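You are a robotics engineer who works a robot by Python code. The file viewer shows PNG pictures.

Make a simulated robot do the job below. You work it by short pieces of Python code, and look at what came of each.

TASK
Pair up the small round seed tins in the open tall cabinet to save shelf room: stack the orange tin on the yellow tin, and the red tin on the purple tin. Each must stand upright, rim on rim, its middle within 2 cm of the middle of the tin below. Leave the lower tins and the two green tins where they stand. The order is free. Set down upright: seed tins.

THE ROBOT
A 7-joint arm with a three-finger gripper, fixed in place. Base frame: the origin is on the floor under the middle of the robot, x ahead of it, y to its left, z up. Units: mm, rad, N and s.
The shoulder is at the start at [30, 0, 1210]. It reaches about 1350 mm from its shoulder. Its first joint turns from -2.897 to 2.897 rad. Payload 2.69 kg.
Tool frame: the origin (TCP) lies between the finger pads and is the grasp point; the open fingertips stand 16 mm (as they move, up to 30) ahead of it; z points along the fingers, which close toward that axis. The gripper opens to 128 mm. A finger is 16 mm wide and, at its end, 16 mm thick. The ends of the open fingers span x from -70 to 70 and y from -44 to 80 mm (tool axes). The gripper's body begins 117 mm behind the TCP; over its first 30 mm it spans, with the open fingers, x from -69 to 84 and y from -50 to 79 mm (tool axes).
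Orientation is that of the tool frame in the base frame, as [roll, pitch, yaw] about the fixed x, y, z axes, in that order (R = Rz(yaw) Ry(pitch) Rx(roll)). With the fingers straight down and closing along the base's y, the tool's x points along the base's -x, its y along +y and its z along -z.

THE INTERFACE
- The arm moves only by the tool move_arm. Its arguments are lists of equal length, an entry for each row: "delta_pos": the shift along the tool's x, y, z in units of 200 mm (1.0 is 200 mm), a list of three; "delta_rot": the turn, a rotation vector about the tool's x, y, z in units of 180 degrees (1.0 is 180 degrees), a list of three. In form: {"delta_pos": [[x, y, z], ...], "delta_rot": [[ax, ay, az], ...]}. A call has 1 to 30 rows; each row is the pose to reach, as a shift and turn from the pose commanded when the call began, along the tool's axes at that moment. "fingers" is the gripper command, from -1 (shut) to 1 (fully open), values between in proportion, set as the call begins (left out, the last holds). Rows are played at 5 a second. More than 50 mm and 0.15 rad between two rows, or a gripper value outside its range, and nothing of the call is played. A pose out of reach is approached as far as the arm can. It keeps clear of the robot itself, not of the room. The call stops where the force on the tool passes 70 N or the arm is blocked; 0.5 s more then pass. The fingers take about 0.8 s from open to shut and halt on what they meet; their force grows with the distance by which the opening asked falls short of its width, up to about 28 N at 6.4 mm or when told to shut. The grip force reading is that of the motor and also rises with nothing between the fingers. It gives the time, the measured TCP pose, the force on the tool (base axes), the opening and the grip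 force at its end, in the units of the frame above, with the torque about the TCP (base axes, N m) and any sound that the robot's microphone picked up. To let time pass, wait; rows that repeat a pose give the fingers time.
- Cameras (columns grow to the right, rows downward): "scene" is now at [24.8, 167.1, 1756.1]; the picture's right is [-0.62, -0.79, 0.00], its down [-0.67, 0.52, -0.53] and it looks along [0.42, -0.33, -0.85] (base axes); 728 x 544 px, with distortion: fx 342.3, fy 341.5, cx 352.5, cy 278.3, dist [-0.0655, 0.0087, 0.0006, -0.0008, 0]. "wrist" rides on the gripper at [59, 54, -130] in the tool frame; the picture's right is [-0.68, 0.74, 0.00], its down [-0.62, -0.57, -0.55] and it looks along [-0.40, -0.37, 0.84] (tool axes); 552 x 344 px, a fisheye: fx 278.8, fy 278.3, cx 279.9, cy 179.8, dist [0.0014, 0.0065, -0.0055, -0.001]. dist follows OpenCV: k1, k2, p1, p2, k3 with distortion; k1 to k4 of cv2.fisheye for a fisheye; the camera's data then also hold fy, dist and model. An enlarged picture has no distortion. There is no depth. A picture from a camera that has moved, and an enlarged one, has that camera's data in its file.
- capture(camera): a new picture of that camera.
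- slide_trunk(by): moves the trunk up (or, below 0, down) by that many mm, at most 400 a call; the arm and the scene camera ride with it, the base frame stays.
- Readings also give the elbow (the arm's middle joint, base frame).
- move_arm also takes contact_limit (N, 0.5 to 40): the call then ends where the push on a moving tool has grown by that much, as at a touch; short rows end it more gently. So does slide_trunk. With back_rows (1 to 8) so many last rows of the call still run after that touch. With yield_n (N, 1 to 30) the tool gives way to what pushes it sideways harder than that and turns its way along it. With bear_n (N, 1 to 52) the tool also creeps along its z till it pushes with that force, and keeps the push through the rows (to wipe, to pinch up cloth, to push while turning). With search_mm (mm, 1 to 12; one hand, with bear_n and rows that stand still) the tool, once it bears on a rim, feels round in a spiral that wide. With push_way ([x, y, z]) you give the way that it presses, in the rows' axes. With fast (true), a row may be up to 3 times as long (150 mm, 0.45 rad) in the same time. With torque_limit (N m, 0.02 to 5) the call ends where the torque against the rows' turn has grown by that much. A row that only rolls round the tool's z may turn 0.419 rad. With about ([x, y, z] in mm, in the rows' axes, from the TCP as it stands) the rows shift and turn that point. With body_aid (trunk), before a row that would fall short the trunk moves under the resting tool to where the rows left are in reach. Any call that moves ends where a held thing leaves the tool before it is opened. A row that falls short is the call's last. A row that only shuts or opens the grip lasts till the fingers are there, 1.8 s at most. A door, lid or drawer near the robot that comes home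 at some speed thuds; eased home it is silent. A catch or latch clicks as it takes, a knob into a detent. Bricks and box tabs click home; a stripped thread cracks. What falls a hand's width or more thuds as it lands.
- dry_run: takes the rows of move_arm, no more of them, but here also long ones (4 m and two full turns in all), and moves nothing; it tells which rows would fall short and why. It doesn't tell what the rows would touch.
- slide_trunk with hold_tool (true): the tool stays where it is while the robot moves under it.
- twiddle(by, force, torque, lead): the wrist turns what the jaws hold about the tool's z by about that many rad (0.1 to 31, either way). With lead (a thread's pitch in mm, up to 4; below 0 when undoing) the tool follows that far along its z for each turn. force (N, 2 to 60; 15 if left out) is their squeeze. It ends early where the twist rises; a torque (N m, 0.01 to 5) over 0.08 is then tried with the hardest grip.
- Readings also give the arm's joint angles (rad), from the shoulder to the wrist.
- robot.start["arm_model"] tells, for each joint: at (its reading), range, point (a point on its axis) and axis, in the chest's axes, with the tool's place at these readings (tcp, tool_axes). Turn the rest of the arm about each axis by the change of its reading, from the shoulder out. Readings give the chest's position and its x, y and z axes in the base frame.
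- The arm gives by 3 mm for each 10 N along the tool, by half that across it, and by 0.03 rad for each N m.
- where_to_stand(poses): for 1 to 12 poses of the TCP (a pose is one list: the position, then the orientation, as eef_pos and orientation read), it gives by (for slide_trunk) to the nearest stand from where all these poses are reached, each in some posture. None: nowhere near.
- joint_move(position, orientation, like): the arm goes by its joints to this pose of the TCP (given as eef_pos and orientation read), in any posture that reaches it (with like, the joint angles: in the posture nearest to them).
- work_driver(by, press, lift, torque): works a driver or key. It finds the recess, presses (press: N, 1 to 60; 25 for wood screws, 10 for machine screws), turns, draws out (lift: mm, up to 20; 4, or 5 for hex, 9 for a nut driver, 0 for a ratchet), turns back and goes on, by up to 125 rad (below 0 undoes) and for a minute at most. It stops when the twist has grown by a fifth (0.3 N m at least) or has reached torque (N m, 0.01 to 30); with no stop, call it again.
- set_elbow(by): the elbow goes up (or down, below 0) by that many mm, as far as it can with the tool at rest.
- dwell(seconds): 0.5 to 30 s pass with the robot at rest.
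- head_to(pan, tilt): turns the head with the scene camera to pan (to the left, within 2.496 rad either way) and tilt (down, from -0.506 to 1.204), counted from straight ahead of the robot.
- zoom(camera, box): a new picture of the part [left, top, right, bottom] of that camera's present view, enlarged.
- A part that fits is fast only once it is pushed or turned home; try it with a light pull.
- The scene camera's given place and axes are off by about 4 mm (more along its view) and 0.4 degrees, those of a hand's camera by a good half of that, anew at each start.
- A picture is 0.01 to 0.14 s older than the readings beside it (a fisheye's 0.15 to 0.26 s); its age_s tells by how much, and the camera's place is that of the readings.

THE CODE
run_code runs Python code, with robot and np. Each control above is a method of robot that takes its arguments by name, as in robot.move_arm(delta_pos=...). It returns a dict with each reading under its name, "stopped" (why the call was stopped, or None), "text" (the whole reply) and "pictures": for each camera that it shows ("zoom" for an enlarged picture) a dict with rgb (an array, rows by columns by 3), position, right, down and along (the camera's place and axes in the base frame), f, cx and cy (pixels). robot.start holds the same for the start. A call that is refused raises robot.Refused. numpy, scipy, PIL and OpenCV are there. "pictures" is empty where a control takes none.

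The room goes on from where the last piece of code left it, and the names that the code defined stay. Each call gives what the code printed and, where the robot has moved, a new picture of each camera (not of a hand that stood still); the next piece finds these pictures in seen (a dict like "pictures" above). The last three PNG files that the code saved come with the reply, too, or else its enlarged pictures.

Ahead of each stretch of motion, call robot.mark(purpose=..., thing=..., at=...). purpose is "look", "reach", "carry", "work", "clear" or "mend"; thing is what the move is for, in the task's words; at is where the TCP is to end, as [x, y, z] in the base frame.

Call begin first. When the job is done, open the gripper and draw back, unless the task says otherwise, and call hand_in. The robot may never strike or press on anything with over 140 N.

Request:
begin()

```text
The code runs in /workdir/runs/start0.
clock: 0.0
eef_pos: [482.8, 1.4, 1260.2]
orientation: [-3.141, 0.001, -3.141]
force: [-0.2, -0.1, 1.0]
moment: [0.02, -0.03, 0.0]
gripper_width: 128.0
finger_force: 0.0
joint angles: [-0.003, -0.478, 0.686, 1.805, 0.0, 1.129, 0.003]
elbow: [3.8, -3.5, 1716.5]
trunk travel left (down, up): [-157.0, 193.0]
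chest position: [0.9, -0.2, 1210.2]
chest axes: [[1.0, -0.0004, 0.0], [0.0004, 1.0, 0.0], [0.0, 0.0, 1.0]]
head pan, tilt: [-0.665, 1.012]
at 0 s; pictures: scene, wrist
```

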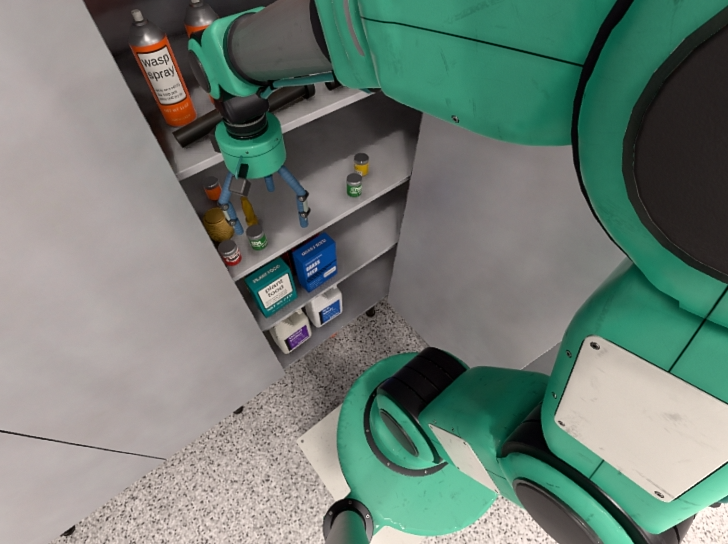

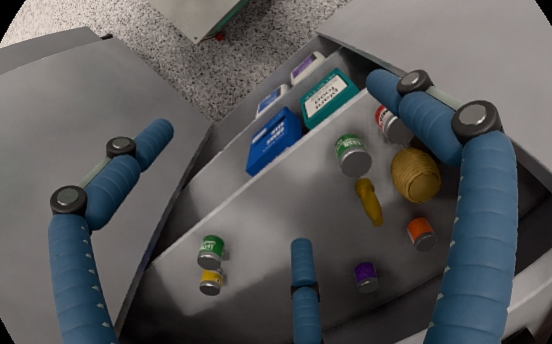

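```python
s=robot.start
for k,v in s.items():
    if k!='pictures': print(k,v)
for c,p in s['pictures'].items():
    print(c,{k:(v if k!='rgb' else v.shape) for k,v in p.items()})
z1=robot.zoom(camera='scene',box=[180,140,400,300])
z2=robot.zoom(camera='wrist',box=[320,90,470,310])
z3=robot.zoom(camera='wrist',box=[150,210,270,310])
for z in (z1,z2,z3):
    print(z['text']); print({k:(v if k!='rgb' else v.shape) for k,v in z['pictures']['zoom'].items()})
```

```text
stopped None
text clock: 0.0
eef_pos: [482.8, 1.4, 1260.2]
orientation: [-3.141, 0.001, -3.141]
force: [-0.2, -0.1, 1.0]
moment: [0.02, -0.03, 0.0]
gripper_width: 128.0
finger_force: 0.0
joint angles: [-0.003, -0.478, 0.686, 1.805, 0.0, 1.129, 0.003]
elbow: [3.8, -3.5, 1716.5]
trunk travel left (down, up): [-157.0, 193.0]
chest position: [0.9, -0.2, 1210.2]
chest axes: [[1.0, -0.0004, 0.0], [0.0004, 1.0, 0.0], [0.0, 0.0, 1.0]]
head pan, tilt: [-0.665, 1.012]
clock 0.0
eef_pos [482.8, 1.4, 1260.2]
orientation [-3.141, 0.001, -3.141]
force [-0.2, -0.1, 1.0]
moment [0.02, -0.03, 0.0]
gripper_width 128.0
finger_force 0.0
joint angles [-0.003, -0.478, 0.686, 1.805, 0.0, 1.129, 0.003]
elbow [3.8, -3.5, 1716.5]
trunk travel left (down, up) [-157.0, 193.0]
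chest position [0.9, -0.2, 1210.2]
chest axes [[1.0, -0.0004, 0.0], [0.0004, 1.0, 0.0], [0.0, 0.0, 1.0]]
head pan, tilt [-0.665, 1.012]
arm_model {'at': [-0.00314, -0.47892, 0.68557, 1.80519, 0.0, 1.12958, 0.00367], 'range': [[-2.86234, 2.86234], [-1.46608, 2.05949], [-0.45379, 1.65806], [0.03491, 2.56563], [-2.86234, 2.86234], [-2.00713, 2.00713], [-3.00197, 3.00197]], 'point': [[30.0, 0.0, -177.7], [30.0, 0.0, 0.3], [-97.0, -0.4, 244.9], [3.6, -0.1, 505.4], [170.0, 0.4, 476.5], [482.9, 1.4, 328.8], [482.9, 1.4, 258.8]], 'axis': [[0.0, 0.0, -1.0], [-0.0031, 1.0, 0.0], [-0.0031, 1.0, 0.0], [-0.0031, 1.0, 0.0], [0.9043, 0.0028, -0.4269], [-0.0031, 1.0, 0.0], [0.0001, 0.0, -1.0]], 'slides': [False, False, False, False, False, False, False], 'tcp': [482.9, 1.4, 48.8], 'tool_axes': [[-1.0, 0.0005, -0.0001], [0.0005, 1.0, 0.0], [0.0001, 0.0, -1.0]]}
scene {'position': array([  24.8,  167.1, 1756.1]), 'right': array([-0.618 , -0.7862,  0.    ]), 'down': array([-0.6669,  0.5242, -0.5296]), 'along': array([ 0.4164, -0.3274, -0.8482]), 'f': 342.3, 'cx': 352.5, 'cy': 278.3, 'fy': 341.5, 'dist': array([-0.0655,  0.0087,  0.0006, -0.0008,  0.    ]), 'model': 'radial', 'age_s': 0.018, 'rgb': (544, 728, 3)}
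wrist {'position': array([ 424.9,   54.8, 1389.6]), 'right': array([6.769e-01, 7.361e-01, 7.000e-04]), 'down': array([ 0.6155, -0.5666,  0.5479]), 'along': array([ 0.4037, -0.3704, -0.8366]), 'f': 278.8, 'cx': 279.9, 'cy': 179.8, 'fy': 278.3, 'dist': array([ 0.0014,  0.0065, -0.0055, -0.001 ]), 'model': 'fisheye', 'age_s': 0.195, 'rgb': (344, 552, 3)}
3.23 times; it has an f, cx and cy of its own
{'position': array([  24.8,  167.1, 1756.1]), 'right': array([-0.618 , -0.7862,  0.    ]), 'down': array([-0.6669,  0.5242, -0.5296]), 'along': array([ 0.4164, -0.3274, -0.8482]), 'f': 1106.1, 'cx': 572.2, 'cy': 465.9, 'age_s': 0.018, 'rgb': (543, 728, 3)}
1.95 times; it has an f, cx and cy of its own
{'position': array([ 424.9,   54.8, 1389.6]), 'right': array([6.769e-01, 7.361e-01, 7.000e-04]), 'down': array([ 0.6155, -0.5666,  0.5479]), 'along': array([ 0.4037, -0.3704, -0.8366]), 'f': 544.6, 'cx': -6.9, 'cy': 218.1, 'age_s': 0.195, 'rgb': (552, 552, 3)}
3.87 times; it has an f, cx and cy of its own
{'position': array([ 424.9,   54.8, 1389.6]), 'right': array([6.769e-01, 7.361e-01, 7.000e-04]), 'down': array([ 0.6155, -0.5666,  0.5479]), 'along': array([ 0.4037, -0.3704, -0.8366]), 'f': 1079.3, 'cx': 590.0, 'cy': -79.5, 'age_s': 0.195, 'rgb': (552, 552, 3)}
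at 0 s; pictures: 002_zoom.png, 003_zoom.png, 004_zoom.png
```

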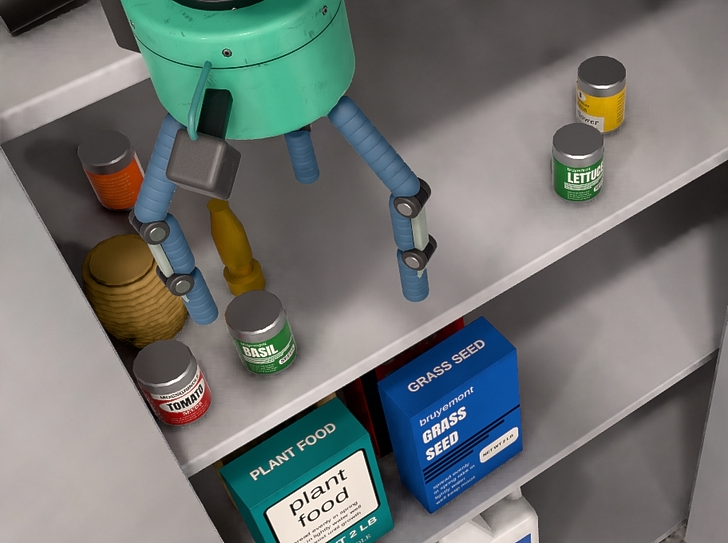

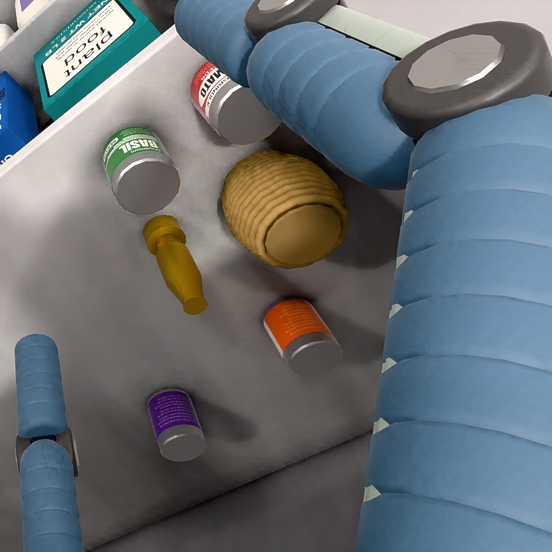

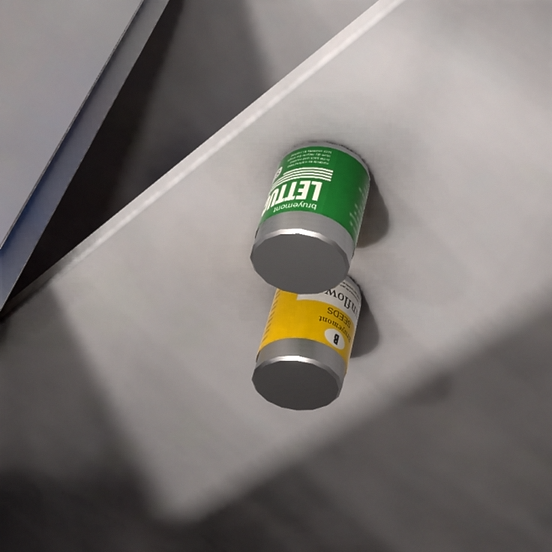

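```python
import cv2
from PIL import Image, ImageDraw
from scipy.spatial.transform import Rotation as Rot
np.set_printoptions(precision=3,suppress=True)
def ray(p,u,v):
    K=np.array([[p['f'],0,p['cx']],[0,p.get('fy',p['f']),p['cy']],[0,0,1.]])
    pt=np.array([[[u,v]]],float)
    m=p.get('model')
    if m=='fisheye': x,y=cv2.fisheye.undistortPoints(pt,K,np.array(p['dist'],float))[0,0]
    elif m=='radial': x,y=cv2.undistortPointsIter(pt,K,np.array(p['dist'],float),None,None,(3,50,1e-9))[0,0]
    else: x,y=(u-p['cx'])/p['f'],(v-p['cy'])/p['f']
    d=x*np.array(p['right'])+y*np.array(p['down'])+np.array(p['along'])
    return np.array(p['position'],float),d/np.linalg.norm(d)
def proj(p,P):
    P=np.atleast_2d(np.array(P,float))-p['position']
    C=np.stack([P@p['right'],P@p['down'],P@p['along']],1)
    K=np.array([[p['f'],0,p['cx']],[0,p.get('fy',p['f']),p['cy']],[0,0,1.]])
    m=p.get('model')
    if m=='fisheye': return cv2.fisheye.projectPoints(C[None],np.zeros(3),np.zeros(3),K,np.array(p['dist'],float))[0][0]
    d=np.array(p['dist'],float) if m=='radial' else np.zeros(5)
    return cv2.projectPoints(C,np.zeros(3),np.zeros(3),K,d)[0][:,0]
def tri(*rs):
    A=np.zeros((3,3));b=np.zeros(3)
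    for o,d in rs:
        M=np.eye(3)-np.outer(d,d);A+=M;b+=M@o
    X=np.linalg.solve(A,b)
    return X,[round(float(np.linalg.norm(np.cross(X-o,d))),1) for o,d in rs]
def onplane(r,val,ax=2):
    o,d=r; return o+d*(val-o[ax])/d[ax]
Z1,Z2,Z3=[z['pictures']['zoom'] for z in (z1,z2,z3)]
S0,W0=s['pictures']['scene'],s['pictures']['wrist']
print('basil',tri(ray(Z1,254,312),ray(Z2,147,188)))
print('orange',tri(ray(Z1,103,148),ray(Z2,316,358)))
print('red',tri(ray(Z1,163,362),ray(Z2,250,117)))
print('twine',tri(ray(Z1,120,259),ray(Z2,302,233)))
print('lettuce',tri(ray(Z1,578,140),ray(Z3,299,263)))
print('yellow',tri(ray(Z1,602,71),ray(Z3,296,383)))
z4=robot.zoom(camera='scene',box=[60,0,460,400])
Z4=z4['pictures']['zoom']
Image.fromarray(S0['rgb']).resize((1456,1088),Image.LANCZOS).save('s0.png')
Image.fromarray(W0['rgb']).resize((1380,860),Image.LANCZOS).save('w0.png')
Image.fromarray(Z4['rgb']).save('z4.png')
```

```text
basil (array([ 634.308,    9.215, 1067.698]), [3.3, 3.3])
orange (array([990.64 ,   7.356, 982.354]), [1.3, 1.3])
red (array([ 653.193,   87.958, 1042.924]), [3.9, 3.9])
twine (array([ 755.122,   69.272, 1059.829]), [5.4, 5.4])
lettuce (array([ 633.426, -318.339, 1061.728]), [2.4, 2.4])
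yellow (array([ 694.876, -396.891, 1058.65 ]), [3.6, 3.6])
at 0 s; pictures: s0.png, w0.png, z4.png
```

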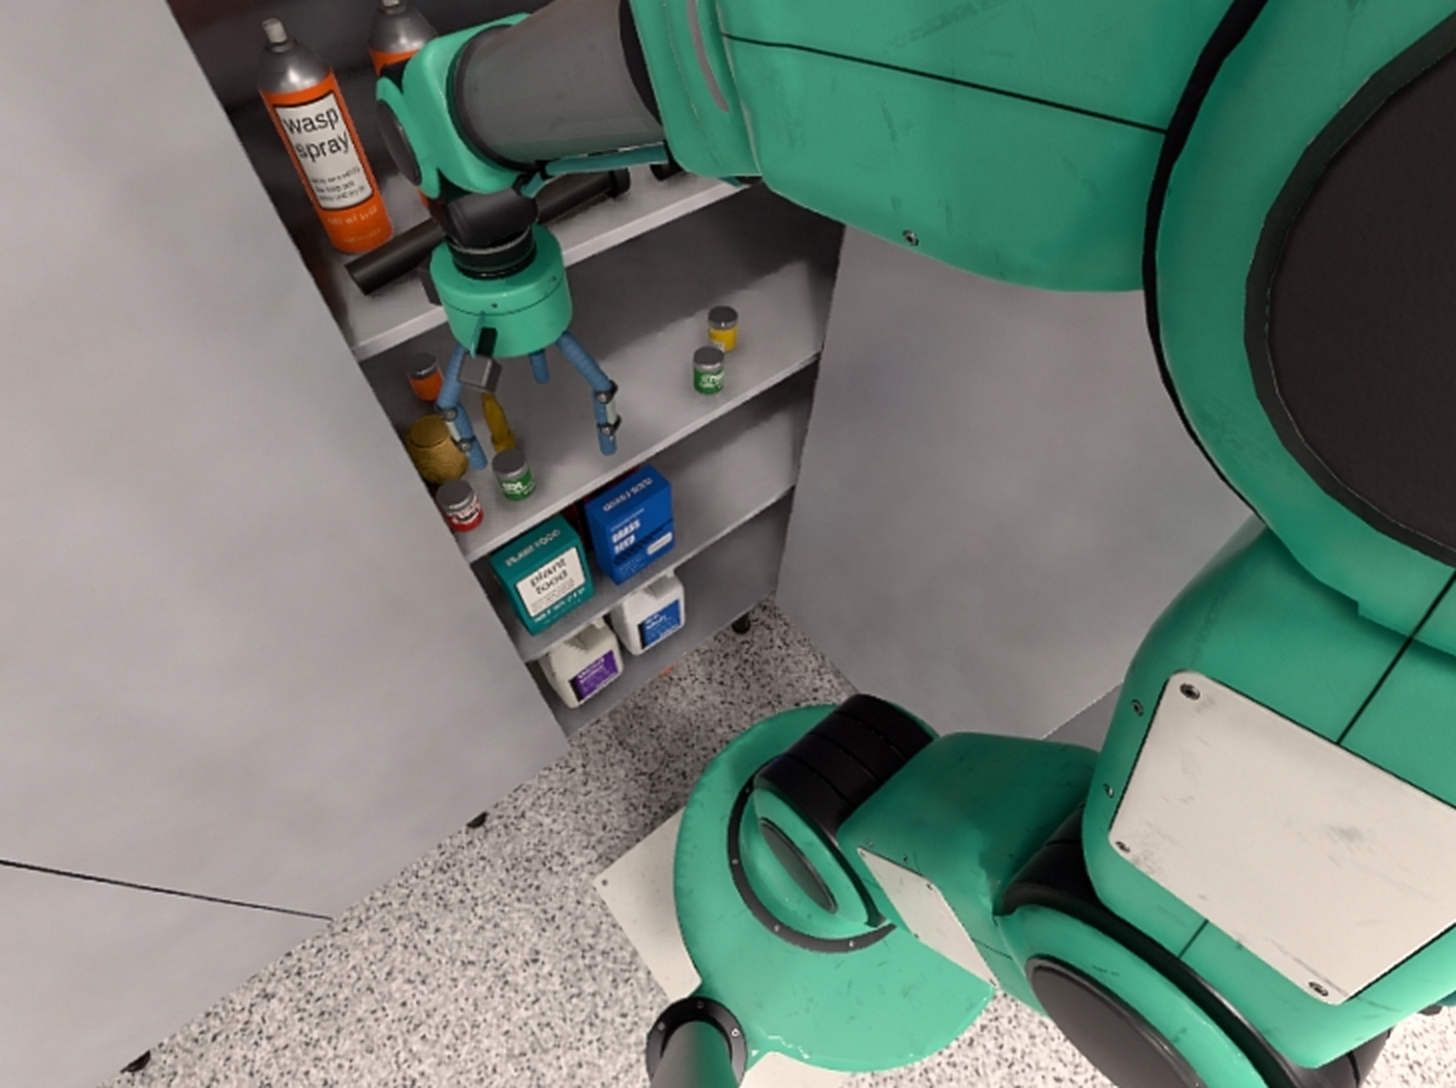

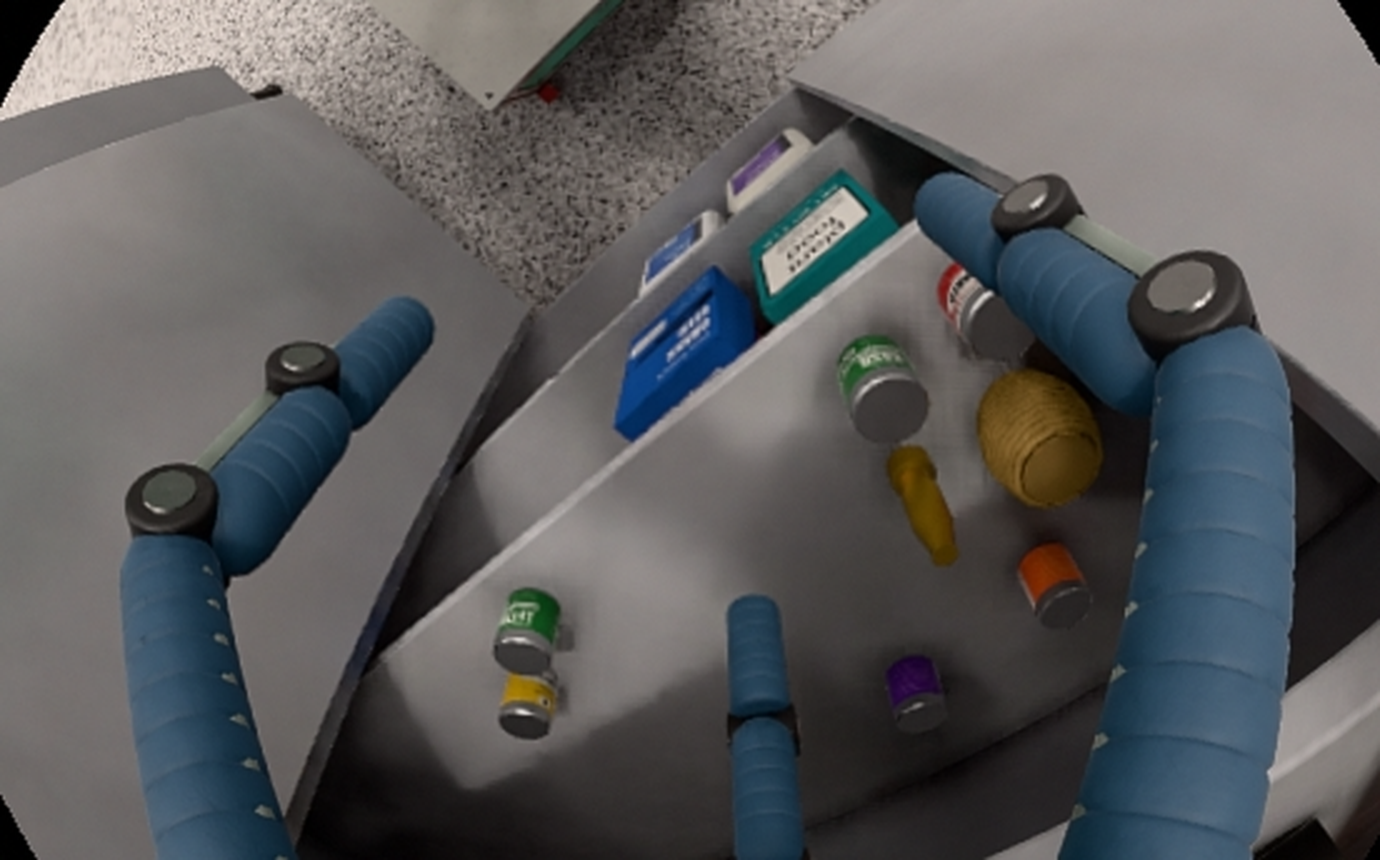

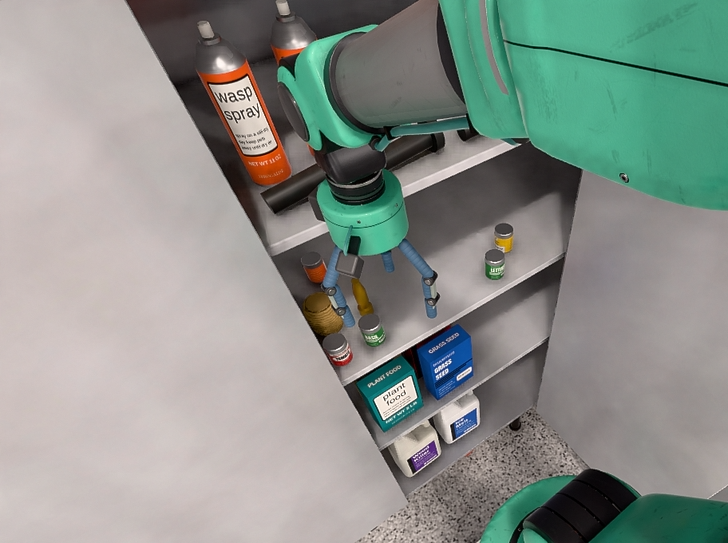

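```python
def zoom(cam,box,name=None):
    p=robot.zoom(camera=cam,box=box)['pictures']['zoom']
    if name: Image.fromarray(p['rgb']).save(name)
    return p
A1=zoom('scene',[300,130,421,221],'a1.png')
A2=zoom('scene',[175,170,315,290],'a2.png')
A3=zoom('wrist',[175,225,250,300],'a3.png')
def plane(p,a,b):
    o,d1=ray(p,*a);_,d2=ray(p,*b);n=np.cross(d1,d2);n/=np.linalg.norm(n);return n,n@o
def line2(p1,p2):
    (n1,c1),(n2,c2)=p1,p2
    out=[]
    for y in (100,-200,-500):
        out.append(np.linalg.solve(np.array([n1,n2,[0,1,0]]),[c1,c2,y]))
    return np.array(out)
print('shelf front top',line2(plane(Z1,(185,466),(727,152)),plane(W0,(385/2.5,660/2.5),(917/2.5,232/2.5))))
print('upper shelf bottom front',line2(plane(Z1,(3,143),(148,76)),plane(W0,(1010/2.5,858/2.5),(1378/2.5,630/2.5))))
```

```text
shelf front top [[ 584.311  100.    1005.876]
 [ 585.143 -200.    1003.745]
 [ 585.976 -500.    1001.615]]
upper shelf bottom front [[ 602.64   100.    1324.986]
 [ 610.821 -200.    1322.687]
 [ 619.002 -500.    1320.388]]
at 0 s; pictures: a1.png, a2.png, a3.png
```

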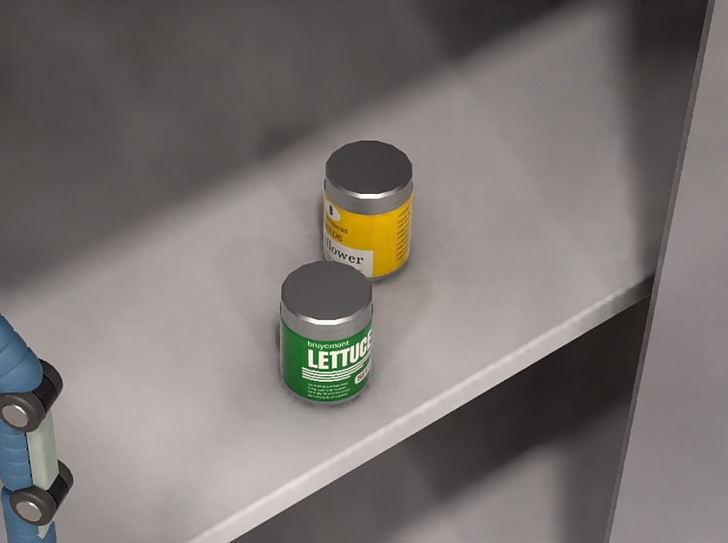

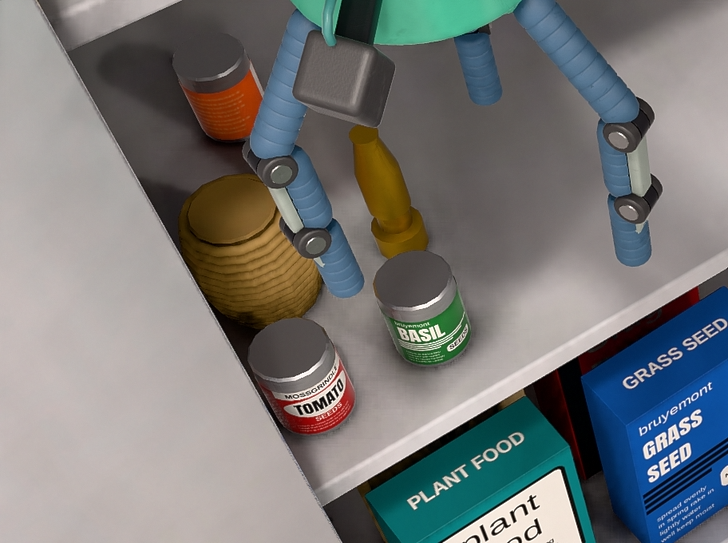

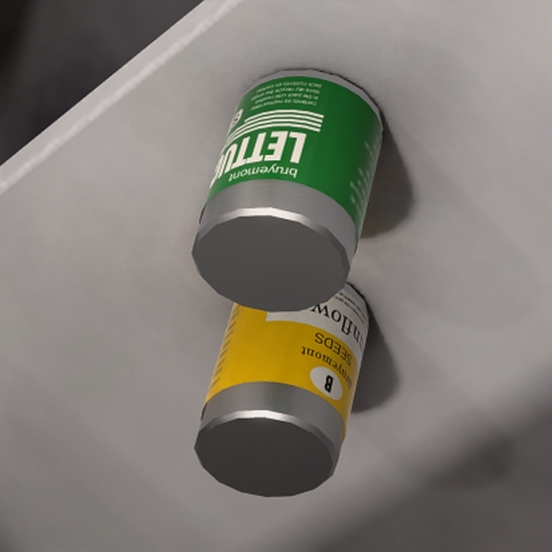

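```python
ZT=1060
print('lettuce',tri(ray(A1,326,290.5),ray(A3,271,263)))
print('yellow',tri(ray(A1,369,167),ray(A3,264,457)))
for n,a,b in [('basil',(A2,412,279),(Z2,147,188)),('red',(A2,288,348),(Z2,250,117)),('orange',(A2,209,57),(Z2,316,358)),('twine',(A2,231,209),(Z2,302,233)),('purple',None,(Z2,182,447)),('lettuce',(A1,326,290.5),(A3,271,263)),('yellow',(A1,369,167),(A3,264,457))]:
    print(n,[None if q is None else onplane(ray(*q),ZT) for q in (a,b)])
def overlay(p,cyls,name=None,scale=1,pts=[]):
    im=Image.fromarray(p['rgb']).resize((p['rgb'].shape[1]*scale,p['rgb'].shape[0]*scale),Image.LANCZOS);d=ImageDraw.Draw(im)
    t=np.linspace(0,2*np.pi,49)
    for (x,y,z0,z1,r) in cyls:
        for z in (z0,z1):
            uv=(proj(p,np.stack([x+r*np.cos(t),y+r*np.sin(t),z+0*t],1))+0.5)*scale-0.5
            d.line([tuple(q) for q in uv],fill=(0,255,255),width=1)
    for P in pts:
        u,v=(proj(p,P)[0]+0.5)*scale-0.5; d.ellipse([u-3,v-3,u+3,v+3],outline=(255,0,0))
    if name: im.save(name)
    return im
c=[(*onplane(ray(*q),ZT)[:2],1003,ZT,23) for q in [(A2,412,279),(A2,288,348),(A2,209,57)]]
overlay(A2,c,'o1.png')
c=[(*onplane(ray(*q),ZT)[:2],1003,ZT,23) for q in [(Z2,147,188),(Z2,250,117),(Z2,316,358),(Z2,182,447)]]
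overlay(Z2,c,'o2.png',2)
c=[(*onplane(ray(*q),ZT)[:2],1003,ZT,23) for q in [(A3,271,263),(A3,264,457)]]
overlay(A3,c,'o3.png')
# doors
def vline(p1,p2):
    (n1,c1),(n2,c2)=p1,p2
    return np.array([np.linalg.solve(np.array([n1,n2,[0,0,1]]),[c1,c2,z]) for z in (200,1000,1300)])
print('left door edge'); 
for uv in [(45,0),(340,540)]:
    for x in (560,580): print(onplane(ray(A2,*uv),x,0))
print('left door bottom corner',tri(ray(S0,569/2,745/2),ray(W0,789/2.5,78/2.5)))
for uv in [(789,78),(1000,180),(1378,430),(1378,480),(960,170)]:
    print(uv,[onplane(ray(W0,uv[0]/2.5,uv[1]/2.5),x,0) for x in (560,580)])
print('right hinge',vline(plane(A1,(705,5),(607,540)),plane(W0,(530/2.5,312/2.5),(288/2.5,815/2.5))))
print('right door bottom hinge',tri(ray(S0,776/2,598/2),ray(W0,530/2.5,310/2.5)))
print('right door bottom tip',onplane(ray(W0,285/2.5,93/2.5),110))
```

```text
lettuce (array([ 634.197, -318.702, 1061.499]), [2.6, 2.6])
yellow (array([ 694.187, -395.877, 1060.39 ]), [3.3, 3.3])
basil [array([ 643.53 ,   10.437, 1060.   ]), array([ 638.236,    4.955, 1060.   ])]
red [array([ 642.452,   92.469, 1060.   ]), array([ 638.809,   83.621, 1060.   ])]
orange [array([ 894.165,   21.553, 1060.   ]), array([ 881.384,   17.117, 1060.   ])]
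twine [array([ 761.455,   70.334, 1060.   ]), array([ 747.785,   67.49 , 1060.   ])]
purple [None, array([ 912.82 , -137.294, 1060.   ])]
lettuce [array([ 638.69 , -321.977, 1060.   ]), array([ 632.454, -317.353, 1060.   ])]
yellow [array([ 699.053, -398.848, 1060.   ]), array([ 690.421, -392.392, 1060.   ])]
left door edge
[ 560.     122.656 1379.876]
[ 580.     120.995 1365.817]
[560.    126.247 986.604]
[580.    124.72  957.848]
left door bottom corner (array([556.46 , 127.065, 261.263]), [3.2, 3.2])
(789, 78) [array([560.   , 126.487, 220.957]), array([580.   , 137.1  ,  47.952])]
(1000, 180) [array([ 560.   ,  123.204, 1076.198]), array([ 580.   ,  133.33 , 1029.802])]
(1378, 430) [array([ 560.   ,  126.984, 1304.861]), array([ 580.   ,  137.67 , 1292.317])]
(1378, 480) [array([ 560.   ,  117.905, 1314.405]), array([ 580.   ,  127.247, 1303.273])]
(960, 170) [array([ 560.   ,  117.03 , 1033.143]), array([580.   , 126.243, 980.373])]
right hinge [[ 554.709 -475.557  200.   ]
 [ 548.452 -466.775 1000.   ]
 [ 546.105 -463.481 1300.   ]]
right door bottom hinge (array([ 549.758, -465.245,  270.925]), [3.8, 3.8])
right door bottom tip [-119.645 -543.324  110.   ]
at 0 s; pictures: o1.png, o2.png, o3.png
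```

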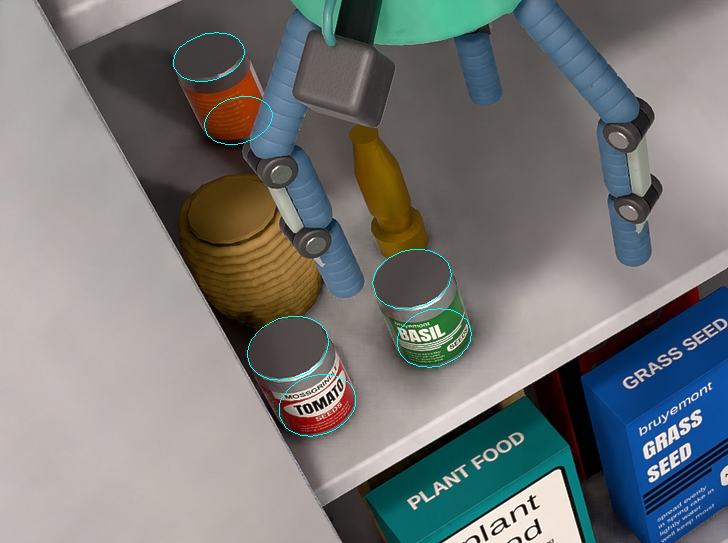

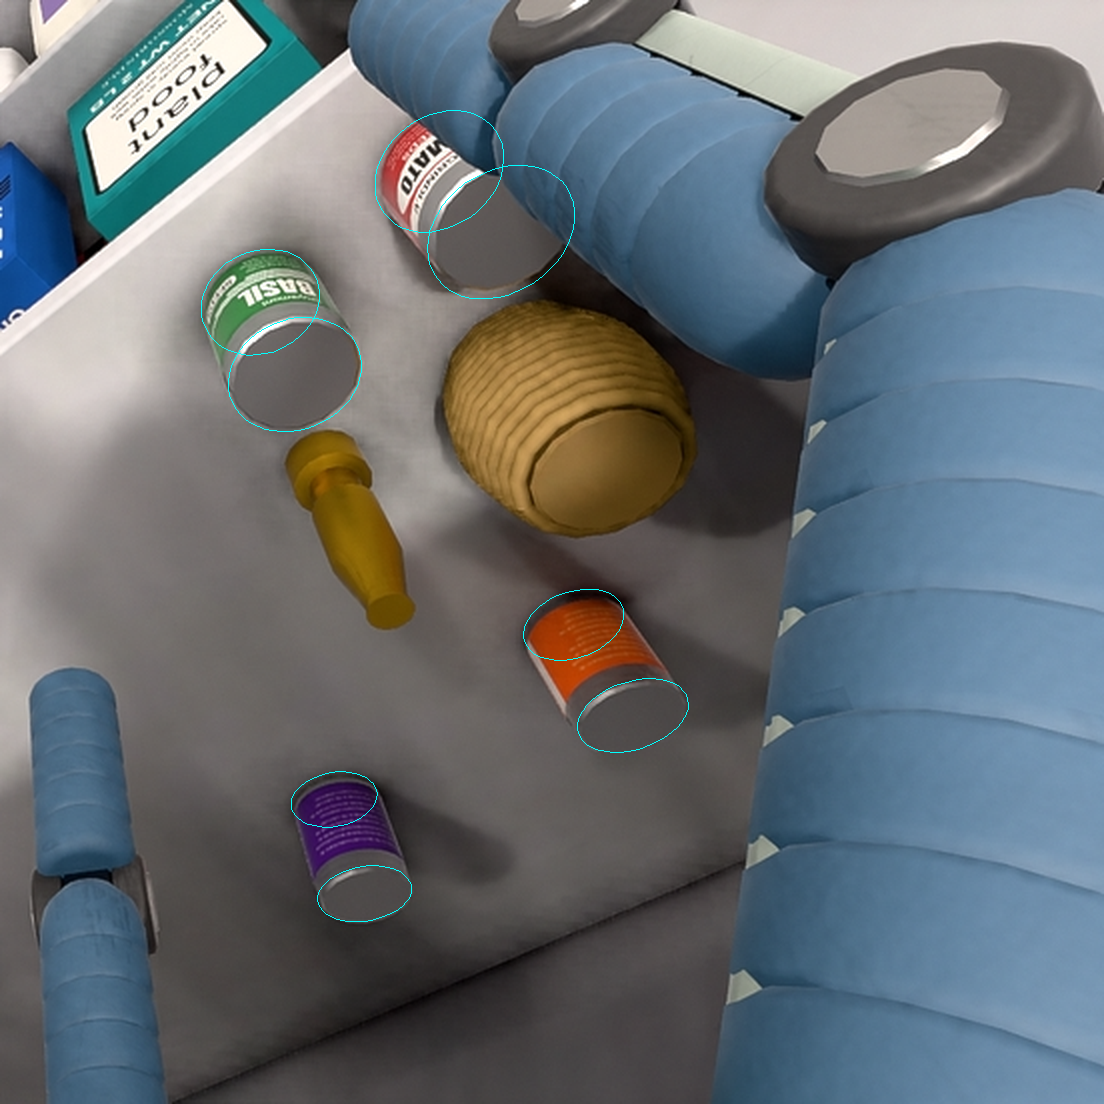

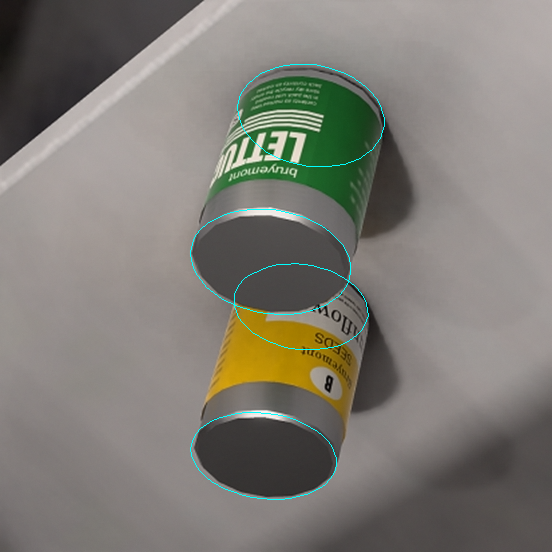

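```python
AM=s['arm_model']
q0=np.array(AM['at']);PT=np.array(AM['point']);AX=np.array(AM['axis']);AX/=np.linalg.norm(AX,axis=1)[:,None];RNG=np.array(AM['range'])
def fk(q,chest=(0.9,-0.2,1210.2)):
    R=np.eye(3);t=np.zeros(3);pts=[];axs=[];Ts=[]
    for i in range(7):
        pts.append(R@PT[i]+t+chest);axs.append(R@AX[i])
        Ri=Rot.from_rotvec(AX[i]*(q[i]-q0[i])).as_matrix()
        t=t+R@(PT[i]-Ri@PT[i]);R=R@Ri;Ts.append((R,t+chest))
    return R@np.array(AM['tcp'])+t+chest,R@np.array(AM['tool_axes']).T,np.array(pts),np.array(axs),Ts
P0=np.array(s['eef_pos']);R0=Rot.from_euler('xyz',s['orientation']).as_matrix()
tl=lambda X:R0.T@(X-P0)
w=lambda u,v:ray(W0,(u+.5)/2.5-.5,(v+.5)/2.5-.5)
for n,a,b in [('F2 k1 cap',(622,137),(170,491)),('F2 k2 cap',(632,209),(302,357)),('F1 k1 cap',(279,172),(1181,287)),('F1 k2 cap',(313,243),(1025,197)),('F2 tip',(632,252),(405,323)),('F1 tip',(346,282),(945,200)),('F3 tip',(485,92),(753,615))]:
    X,e=tri(ray(A2,*a),w(*b));print(n,tl(X),e)
B1=zoom('scene',[170,0,400,240],'b1.png')
p,R,pts,axs,Ts=fk(q0)
im=overlay(B1,[(483,1.4,1260+117,1260+165,50),(483,1.4,1260+190,1260+210,35)],None,2,pts=[pts[5],pts[5]+[0,50,0],pts[6],pts[5]-100*axs[4],pts[5]-200*axs[4]])
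d=ImageDraw.Draw(im);t=np.linspace(0,2*np.pi,49)
def circ(d,p,c,n,r,scale,col=(255,255,0)):
    n=np.array(n,float);a=np.cross(n,[0.3,0.5,0.8]);a/=np.linalg.norm(a);b=np.cross(n,a)
    uv=(proj(p,c+r*np.outer(np.cos(t),a)+r*np.outer(np.sin(t),b))+.5)*scale-.5
    d.line([tuple(q) for q in uv],fill=col)
circ(d,B1,pts[5]+[0,50,0],[0,1,0],45,2)
for k in (60,120,180,240): circ(d,B1,pts[5]-k*axs[4],axs[4],45,2,(255,0,255))
im.save('b1.png')
B2=zoom('wrist',[380,220,552,344],'b2.png')
```

```text
F2 k1 cap [ 71.254 -27.538 -73.006] [1.4, 1.4]
F2 k2 cap [ 70.957 -26.574 -33.905] [0.8, 0.8]
F1 k1 cap [  1.948  82.015 -65.768] [3.9, 3.9]
F1 k2 cap [  7.121  80.378 -30.417] [4.4, 4.4]
F2 tip [ 61.643 -28.31    0.827] [0.2, 0.2]
F1 tip [ 3.012 73.583  1.427] [4.0, 4.0]
F3 tip [-41.922 -21.068 -15.547] [1.8, 1.8]
at 0 s; pictures: b1.png, b2.png
```

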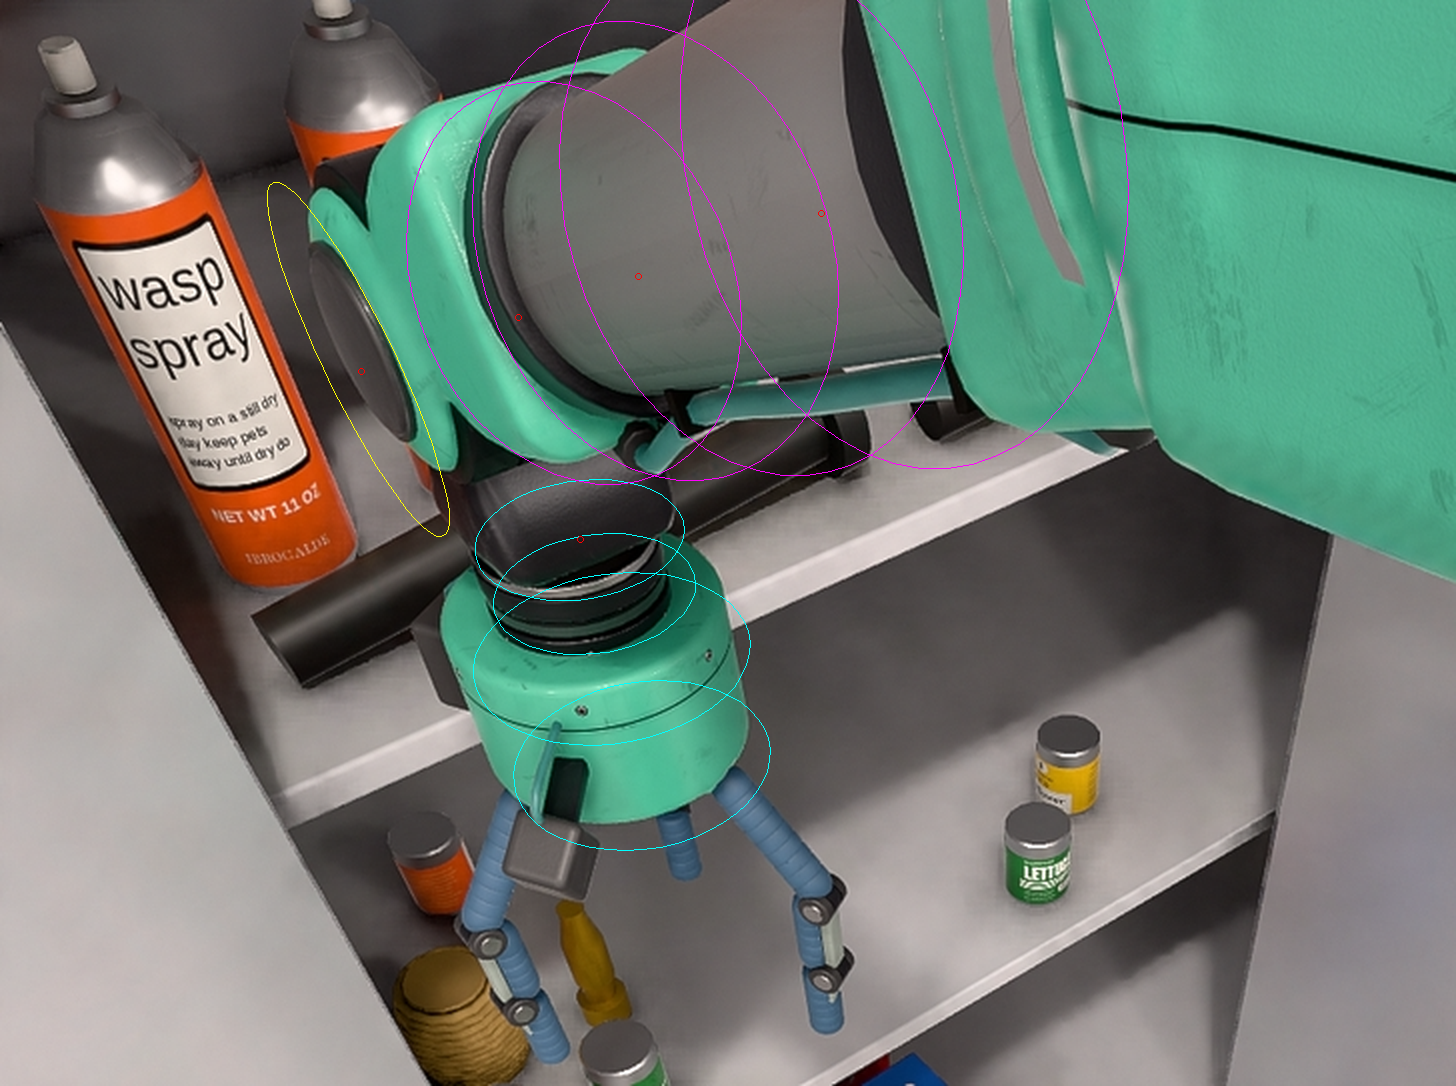

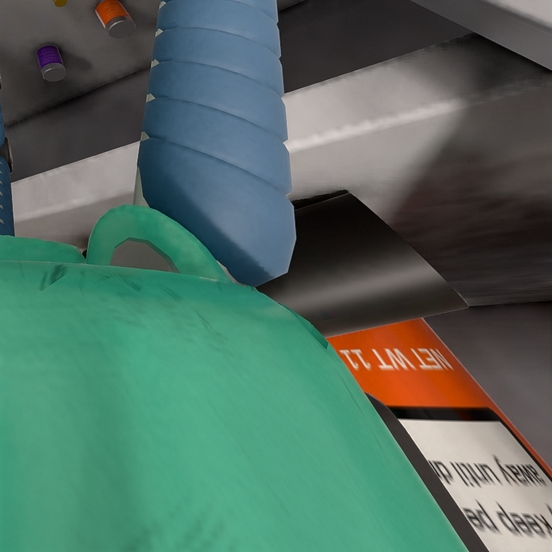

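```python
def infinger(r,ang,off,P=P0,R=R0):
    o,d=r;o=R.T@(o-P);d=R.T@d
    e=np.array([np.cos(np.radians(ang)),np.sin(np.radians(ang)),0]);n=np.array([-e[1],e[0],0])
    off=off*np.sign(o@n)
    X=o+d*(off-o@n)/(d@n);return np.array([X@e,X[2]])
for n,ang,off,a,b in [('F2 k1 cap',-30,10,(622,137),(170,491)),('F2 k2 cap',-30,10,(632,209),(302,357)),('F1 k1 cap',90,10,(279,172),(1181,287)),('F1 k2 cap',90,10,(313,243),(1025,197)),('F2 tip',-30,0,(632,252),(405,323)),('F1 tip',90,0,(346,282),(945,200)),('F2 prox',-30,0,(535,10),(225,858)),('F1 prox',90,0,(302,20),(1155,858))]:
    print(n,infinger(ray(A2,*a),ang,off),infinger(w(*b),ang,off))
print('back wall',onplane(w(830,820),1004),onplane(w(1100,700),1004),onplane(w(1370,485),1004))
print('shelf front right end',onplane(w(365,672),1004),onplane(ray(A1,654,272),1004))
print('nozzle ends',onplane(ray(Z2,163,230),1020),onplane(ray(Z2,195,305),1015),onplane(ray(A2,400,235),1020),onplane(ray(A2,364,133),1015))
print('nozzle tri',tri(ray(Z2,163,230),ray(A2,400,235)),tri(ray(Z2,195,305),ray(A2,364,133)))
for z in (1060,1070,1080,1090,1100): print(z,'nozzle top',onplane(ray(Z2,195,305),z),onplane(ray(A2,364,133),z),'twine top',onplane(ray(Z2,302,233),z),onplane(ray(A2,231,209),z))
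print('upper shelf front edges at x=585')
for uv in [(292,826),(470,748),(1100,460),(277,797),(735,597)]: print(onplane(ray(B1,uv[0]/2,uv[1]/2),585,0))
for uv in [(15,183),(300,133),(440,92),(15,222),(130,188)]: print(onplane(ray(B2,*uv),585,0))
print('door bottom',onplane(w(285,93),250),onplane(w(530,310),250),onplane(ray(S0,860/2,695/2),250),onplane(ray(S0,776/2,598/2),250))
print('door free edge',vline(plane(S0,(1045/2,736/2),(1118/2,684/2)),plane(W0,(0,187/2.5),(283/2.5,93/2.5))))
C1=zoom('wrist',[60,200,330,344]);Image.fromarray((255*(C1['rgb']/255.)**0.5).astype(np.uint8)).resize((1000,1000)).save('c1.png')
C2=zoom('wrist',[335,135,450,250],'c2.png')
```

```text
F2 k1 cap [ 74.826 -73.11 ] [ 78.    -69.436]
F2 k2 cap [ 73.623 -32.05 ] [ 77.237 -28.605]
F1 k1 cap [ 85.101 -78.341] [ 78.049 -69.941]
F1 k2 cap [ 84.396 -37.876] [ 77.162 -29.243]
F2 tip [63.117  9.8  ] [71.506 12.225]
F1 tip [76.668  1.387] [71.88  15.038]
F2 prox [  39.979 -115.712] [  51.129 -109.375]
F1 prox [  53.876 -126.951] [  46.845 -114.112]
back wall [1112.979 -364.055 1004.   ] [1143.999  -16.538 1004.   ] [1111.35   364.196 1004.   ]
shelf front right end [ 580.057 -531.337 1004.   ] [ 587.881 -512.643 1004.   ]
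nozzle ends [ 706.59   -13.855 1020.   ] [ 801.474  -39.194 1015.   ] [ 716.06   -10.709 1020.   ] [ 816.613  -37.896 1015.   ]
nozzle tri (array([ 675.461,   -3.273, 1062.147]), [2.9, 2.9]) (array([ 619.177,    9.758, 1198.104]), [3.4, 3.4])
1060 nozzle top [ 756.237  -27.902 1060.   ] [ 768.534  -25.448 1060.   ] twine top [ 747.785   67.49  1060.   ] [ 761.455   70.334 1060.   ]
1070 nozzle top [ 746.184  -25.393 1070.   ] [ 757.849  -22.682 1070.   ] twine top [ 737.988   67.105 1070.   ] [ 750.873   71.725 1070.   ]
1080 nozzle top [ 736.132  -22.884 1080.   ] [ 747.165  -19.916 1080.   ] twine top [ 728.192   66.72  1080.   ] [ 740.29    73.115 1080.   ]
1090 nozzle top [ 726.079  -20.375 1090.   ] [ 736.481  -17.15  1090.   ] twine top [ 718.396   66.335 1090.   ] [ 729.708   74.505 1090.   ]
1100 nozzle top [ 716.026  -17.866 1100.   ] [ 725.797  -14.384 1100.   ] twine top [ 708.6    65.95 1100.  ] [ 719.125   75.895 1100.   ]
upper shelf front edges at x=585
[ 585.     120.558 1338.341]
[ 585.      39.153 1337.494]
[ 585.    -319.345 1340.146]
[ 585.     120.134 1353.41 ]
[ 585.    -100.102 1352.643]
[ 585.     -49.289 1329.687]
[ 585.      72.547 1341.561]
[ 585.     108.988 1341.099]
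[ 585.     -52.606 1345.197]
[ 585.       8.847 1344.003]
door bottom [ -62.241 -477.79   250.   ] [ 549.519 -470.671  250.   ] [ 244.734 -462.52   250.   ] [ 558.192 -478.275  250.   ]
door free edge [[ -54.978 -471.038  200.   ]
 [ -61.264 -478.345 1000.   ]
 [ -63.622 -481.086 1300.   ]]
at 0 s; pictures: c1.png, c2.png
```

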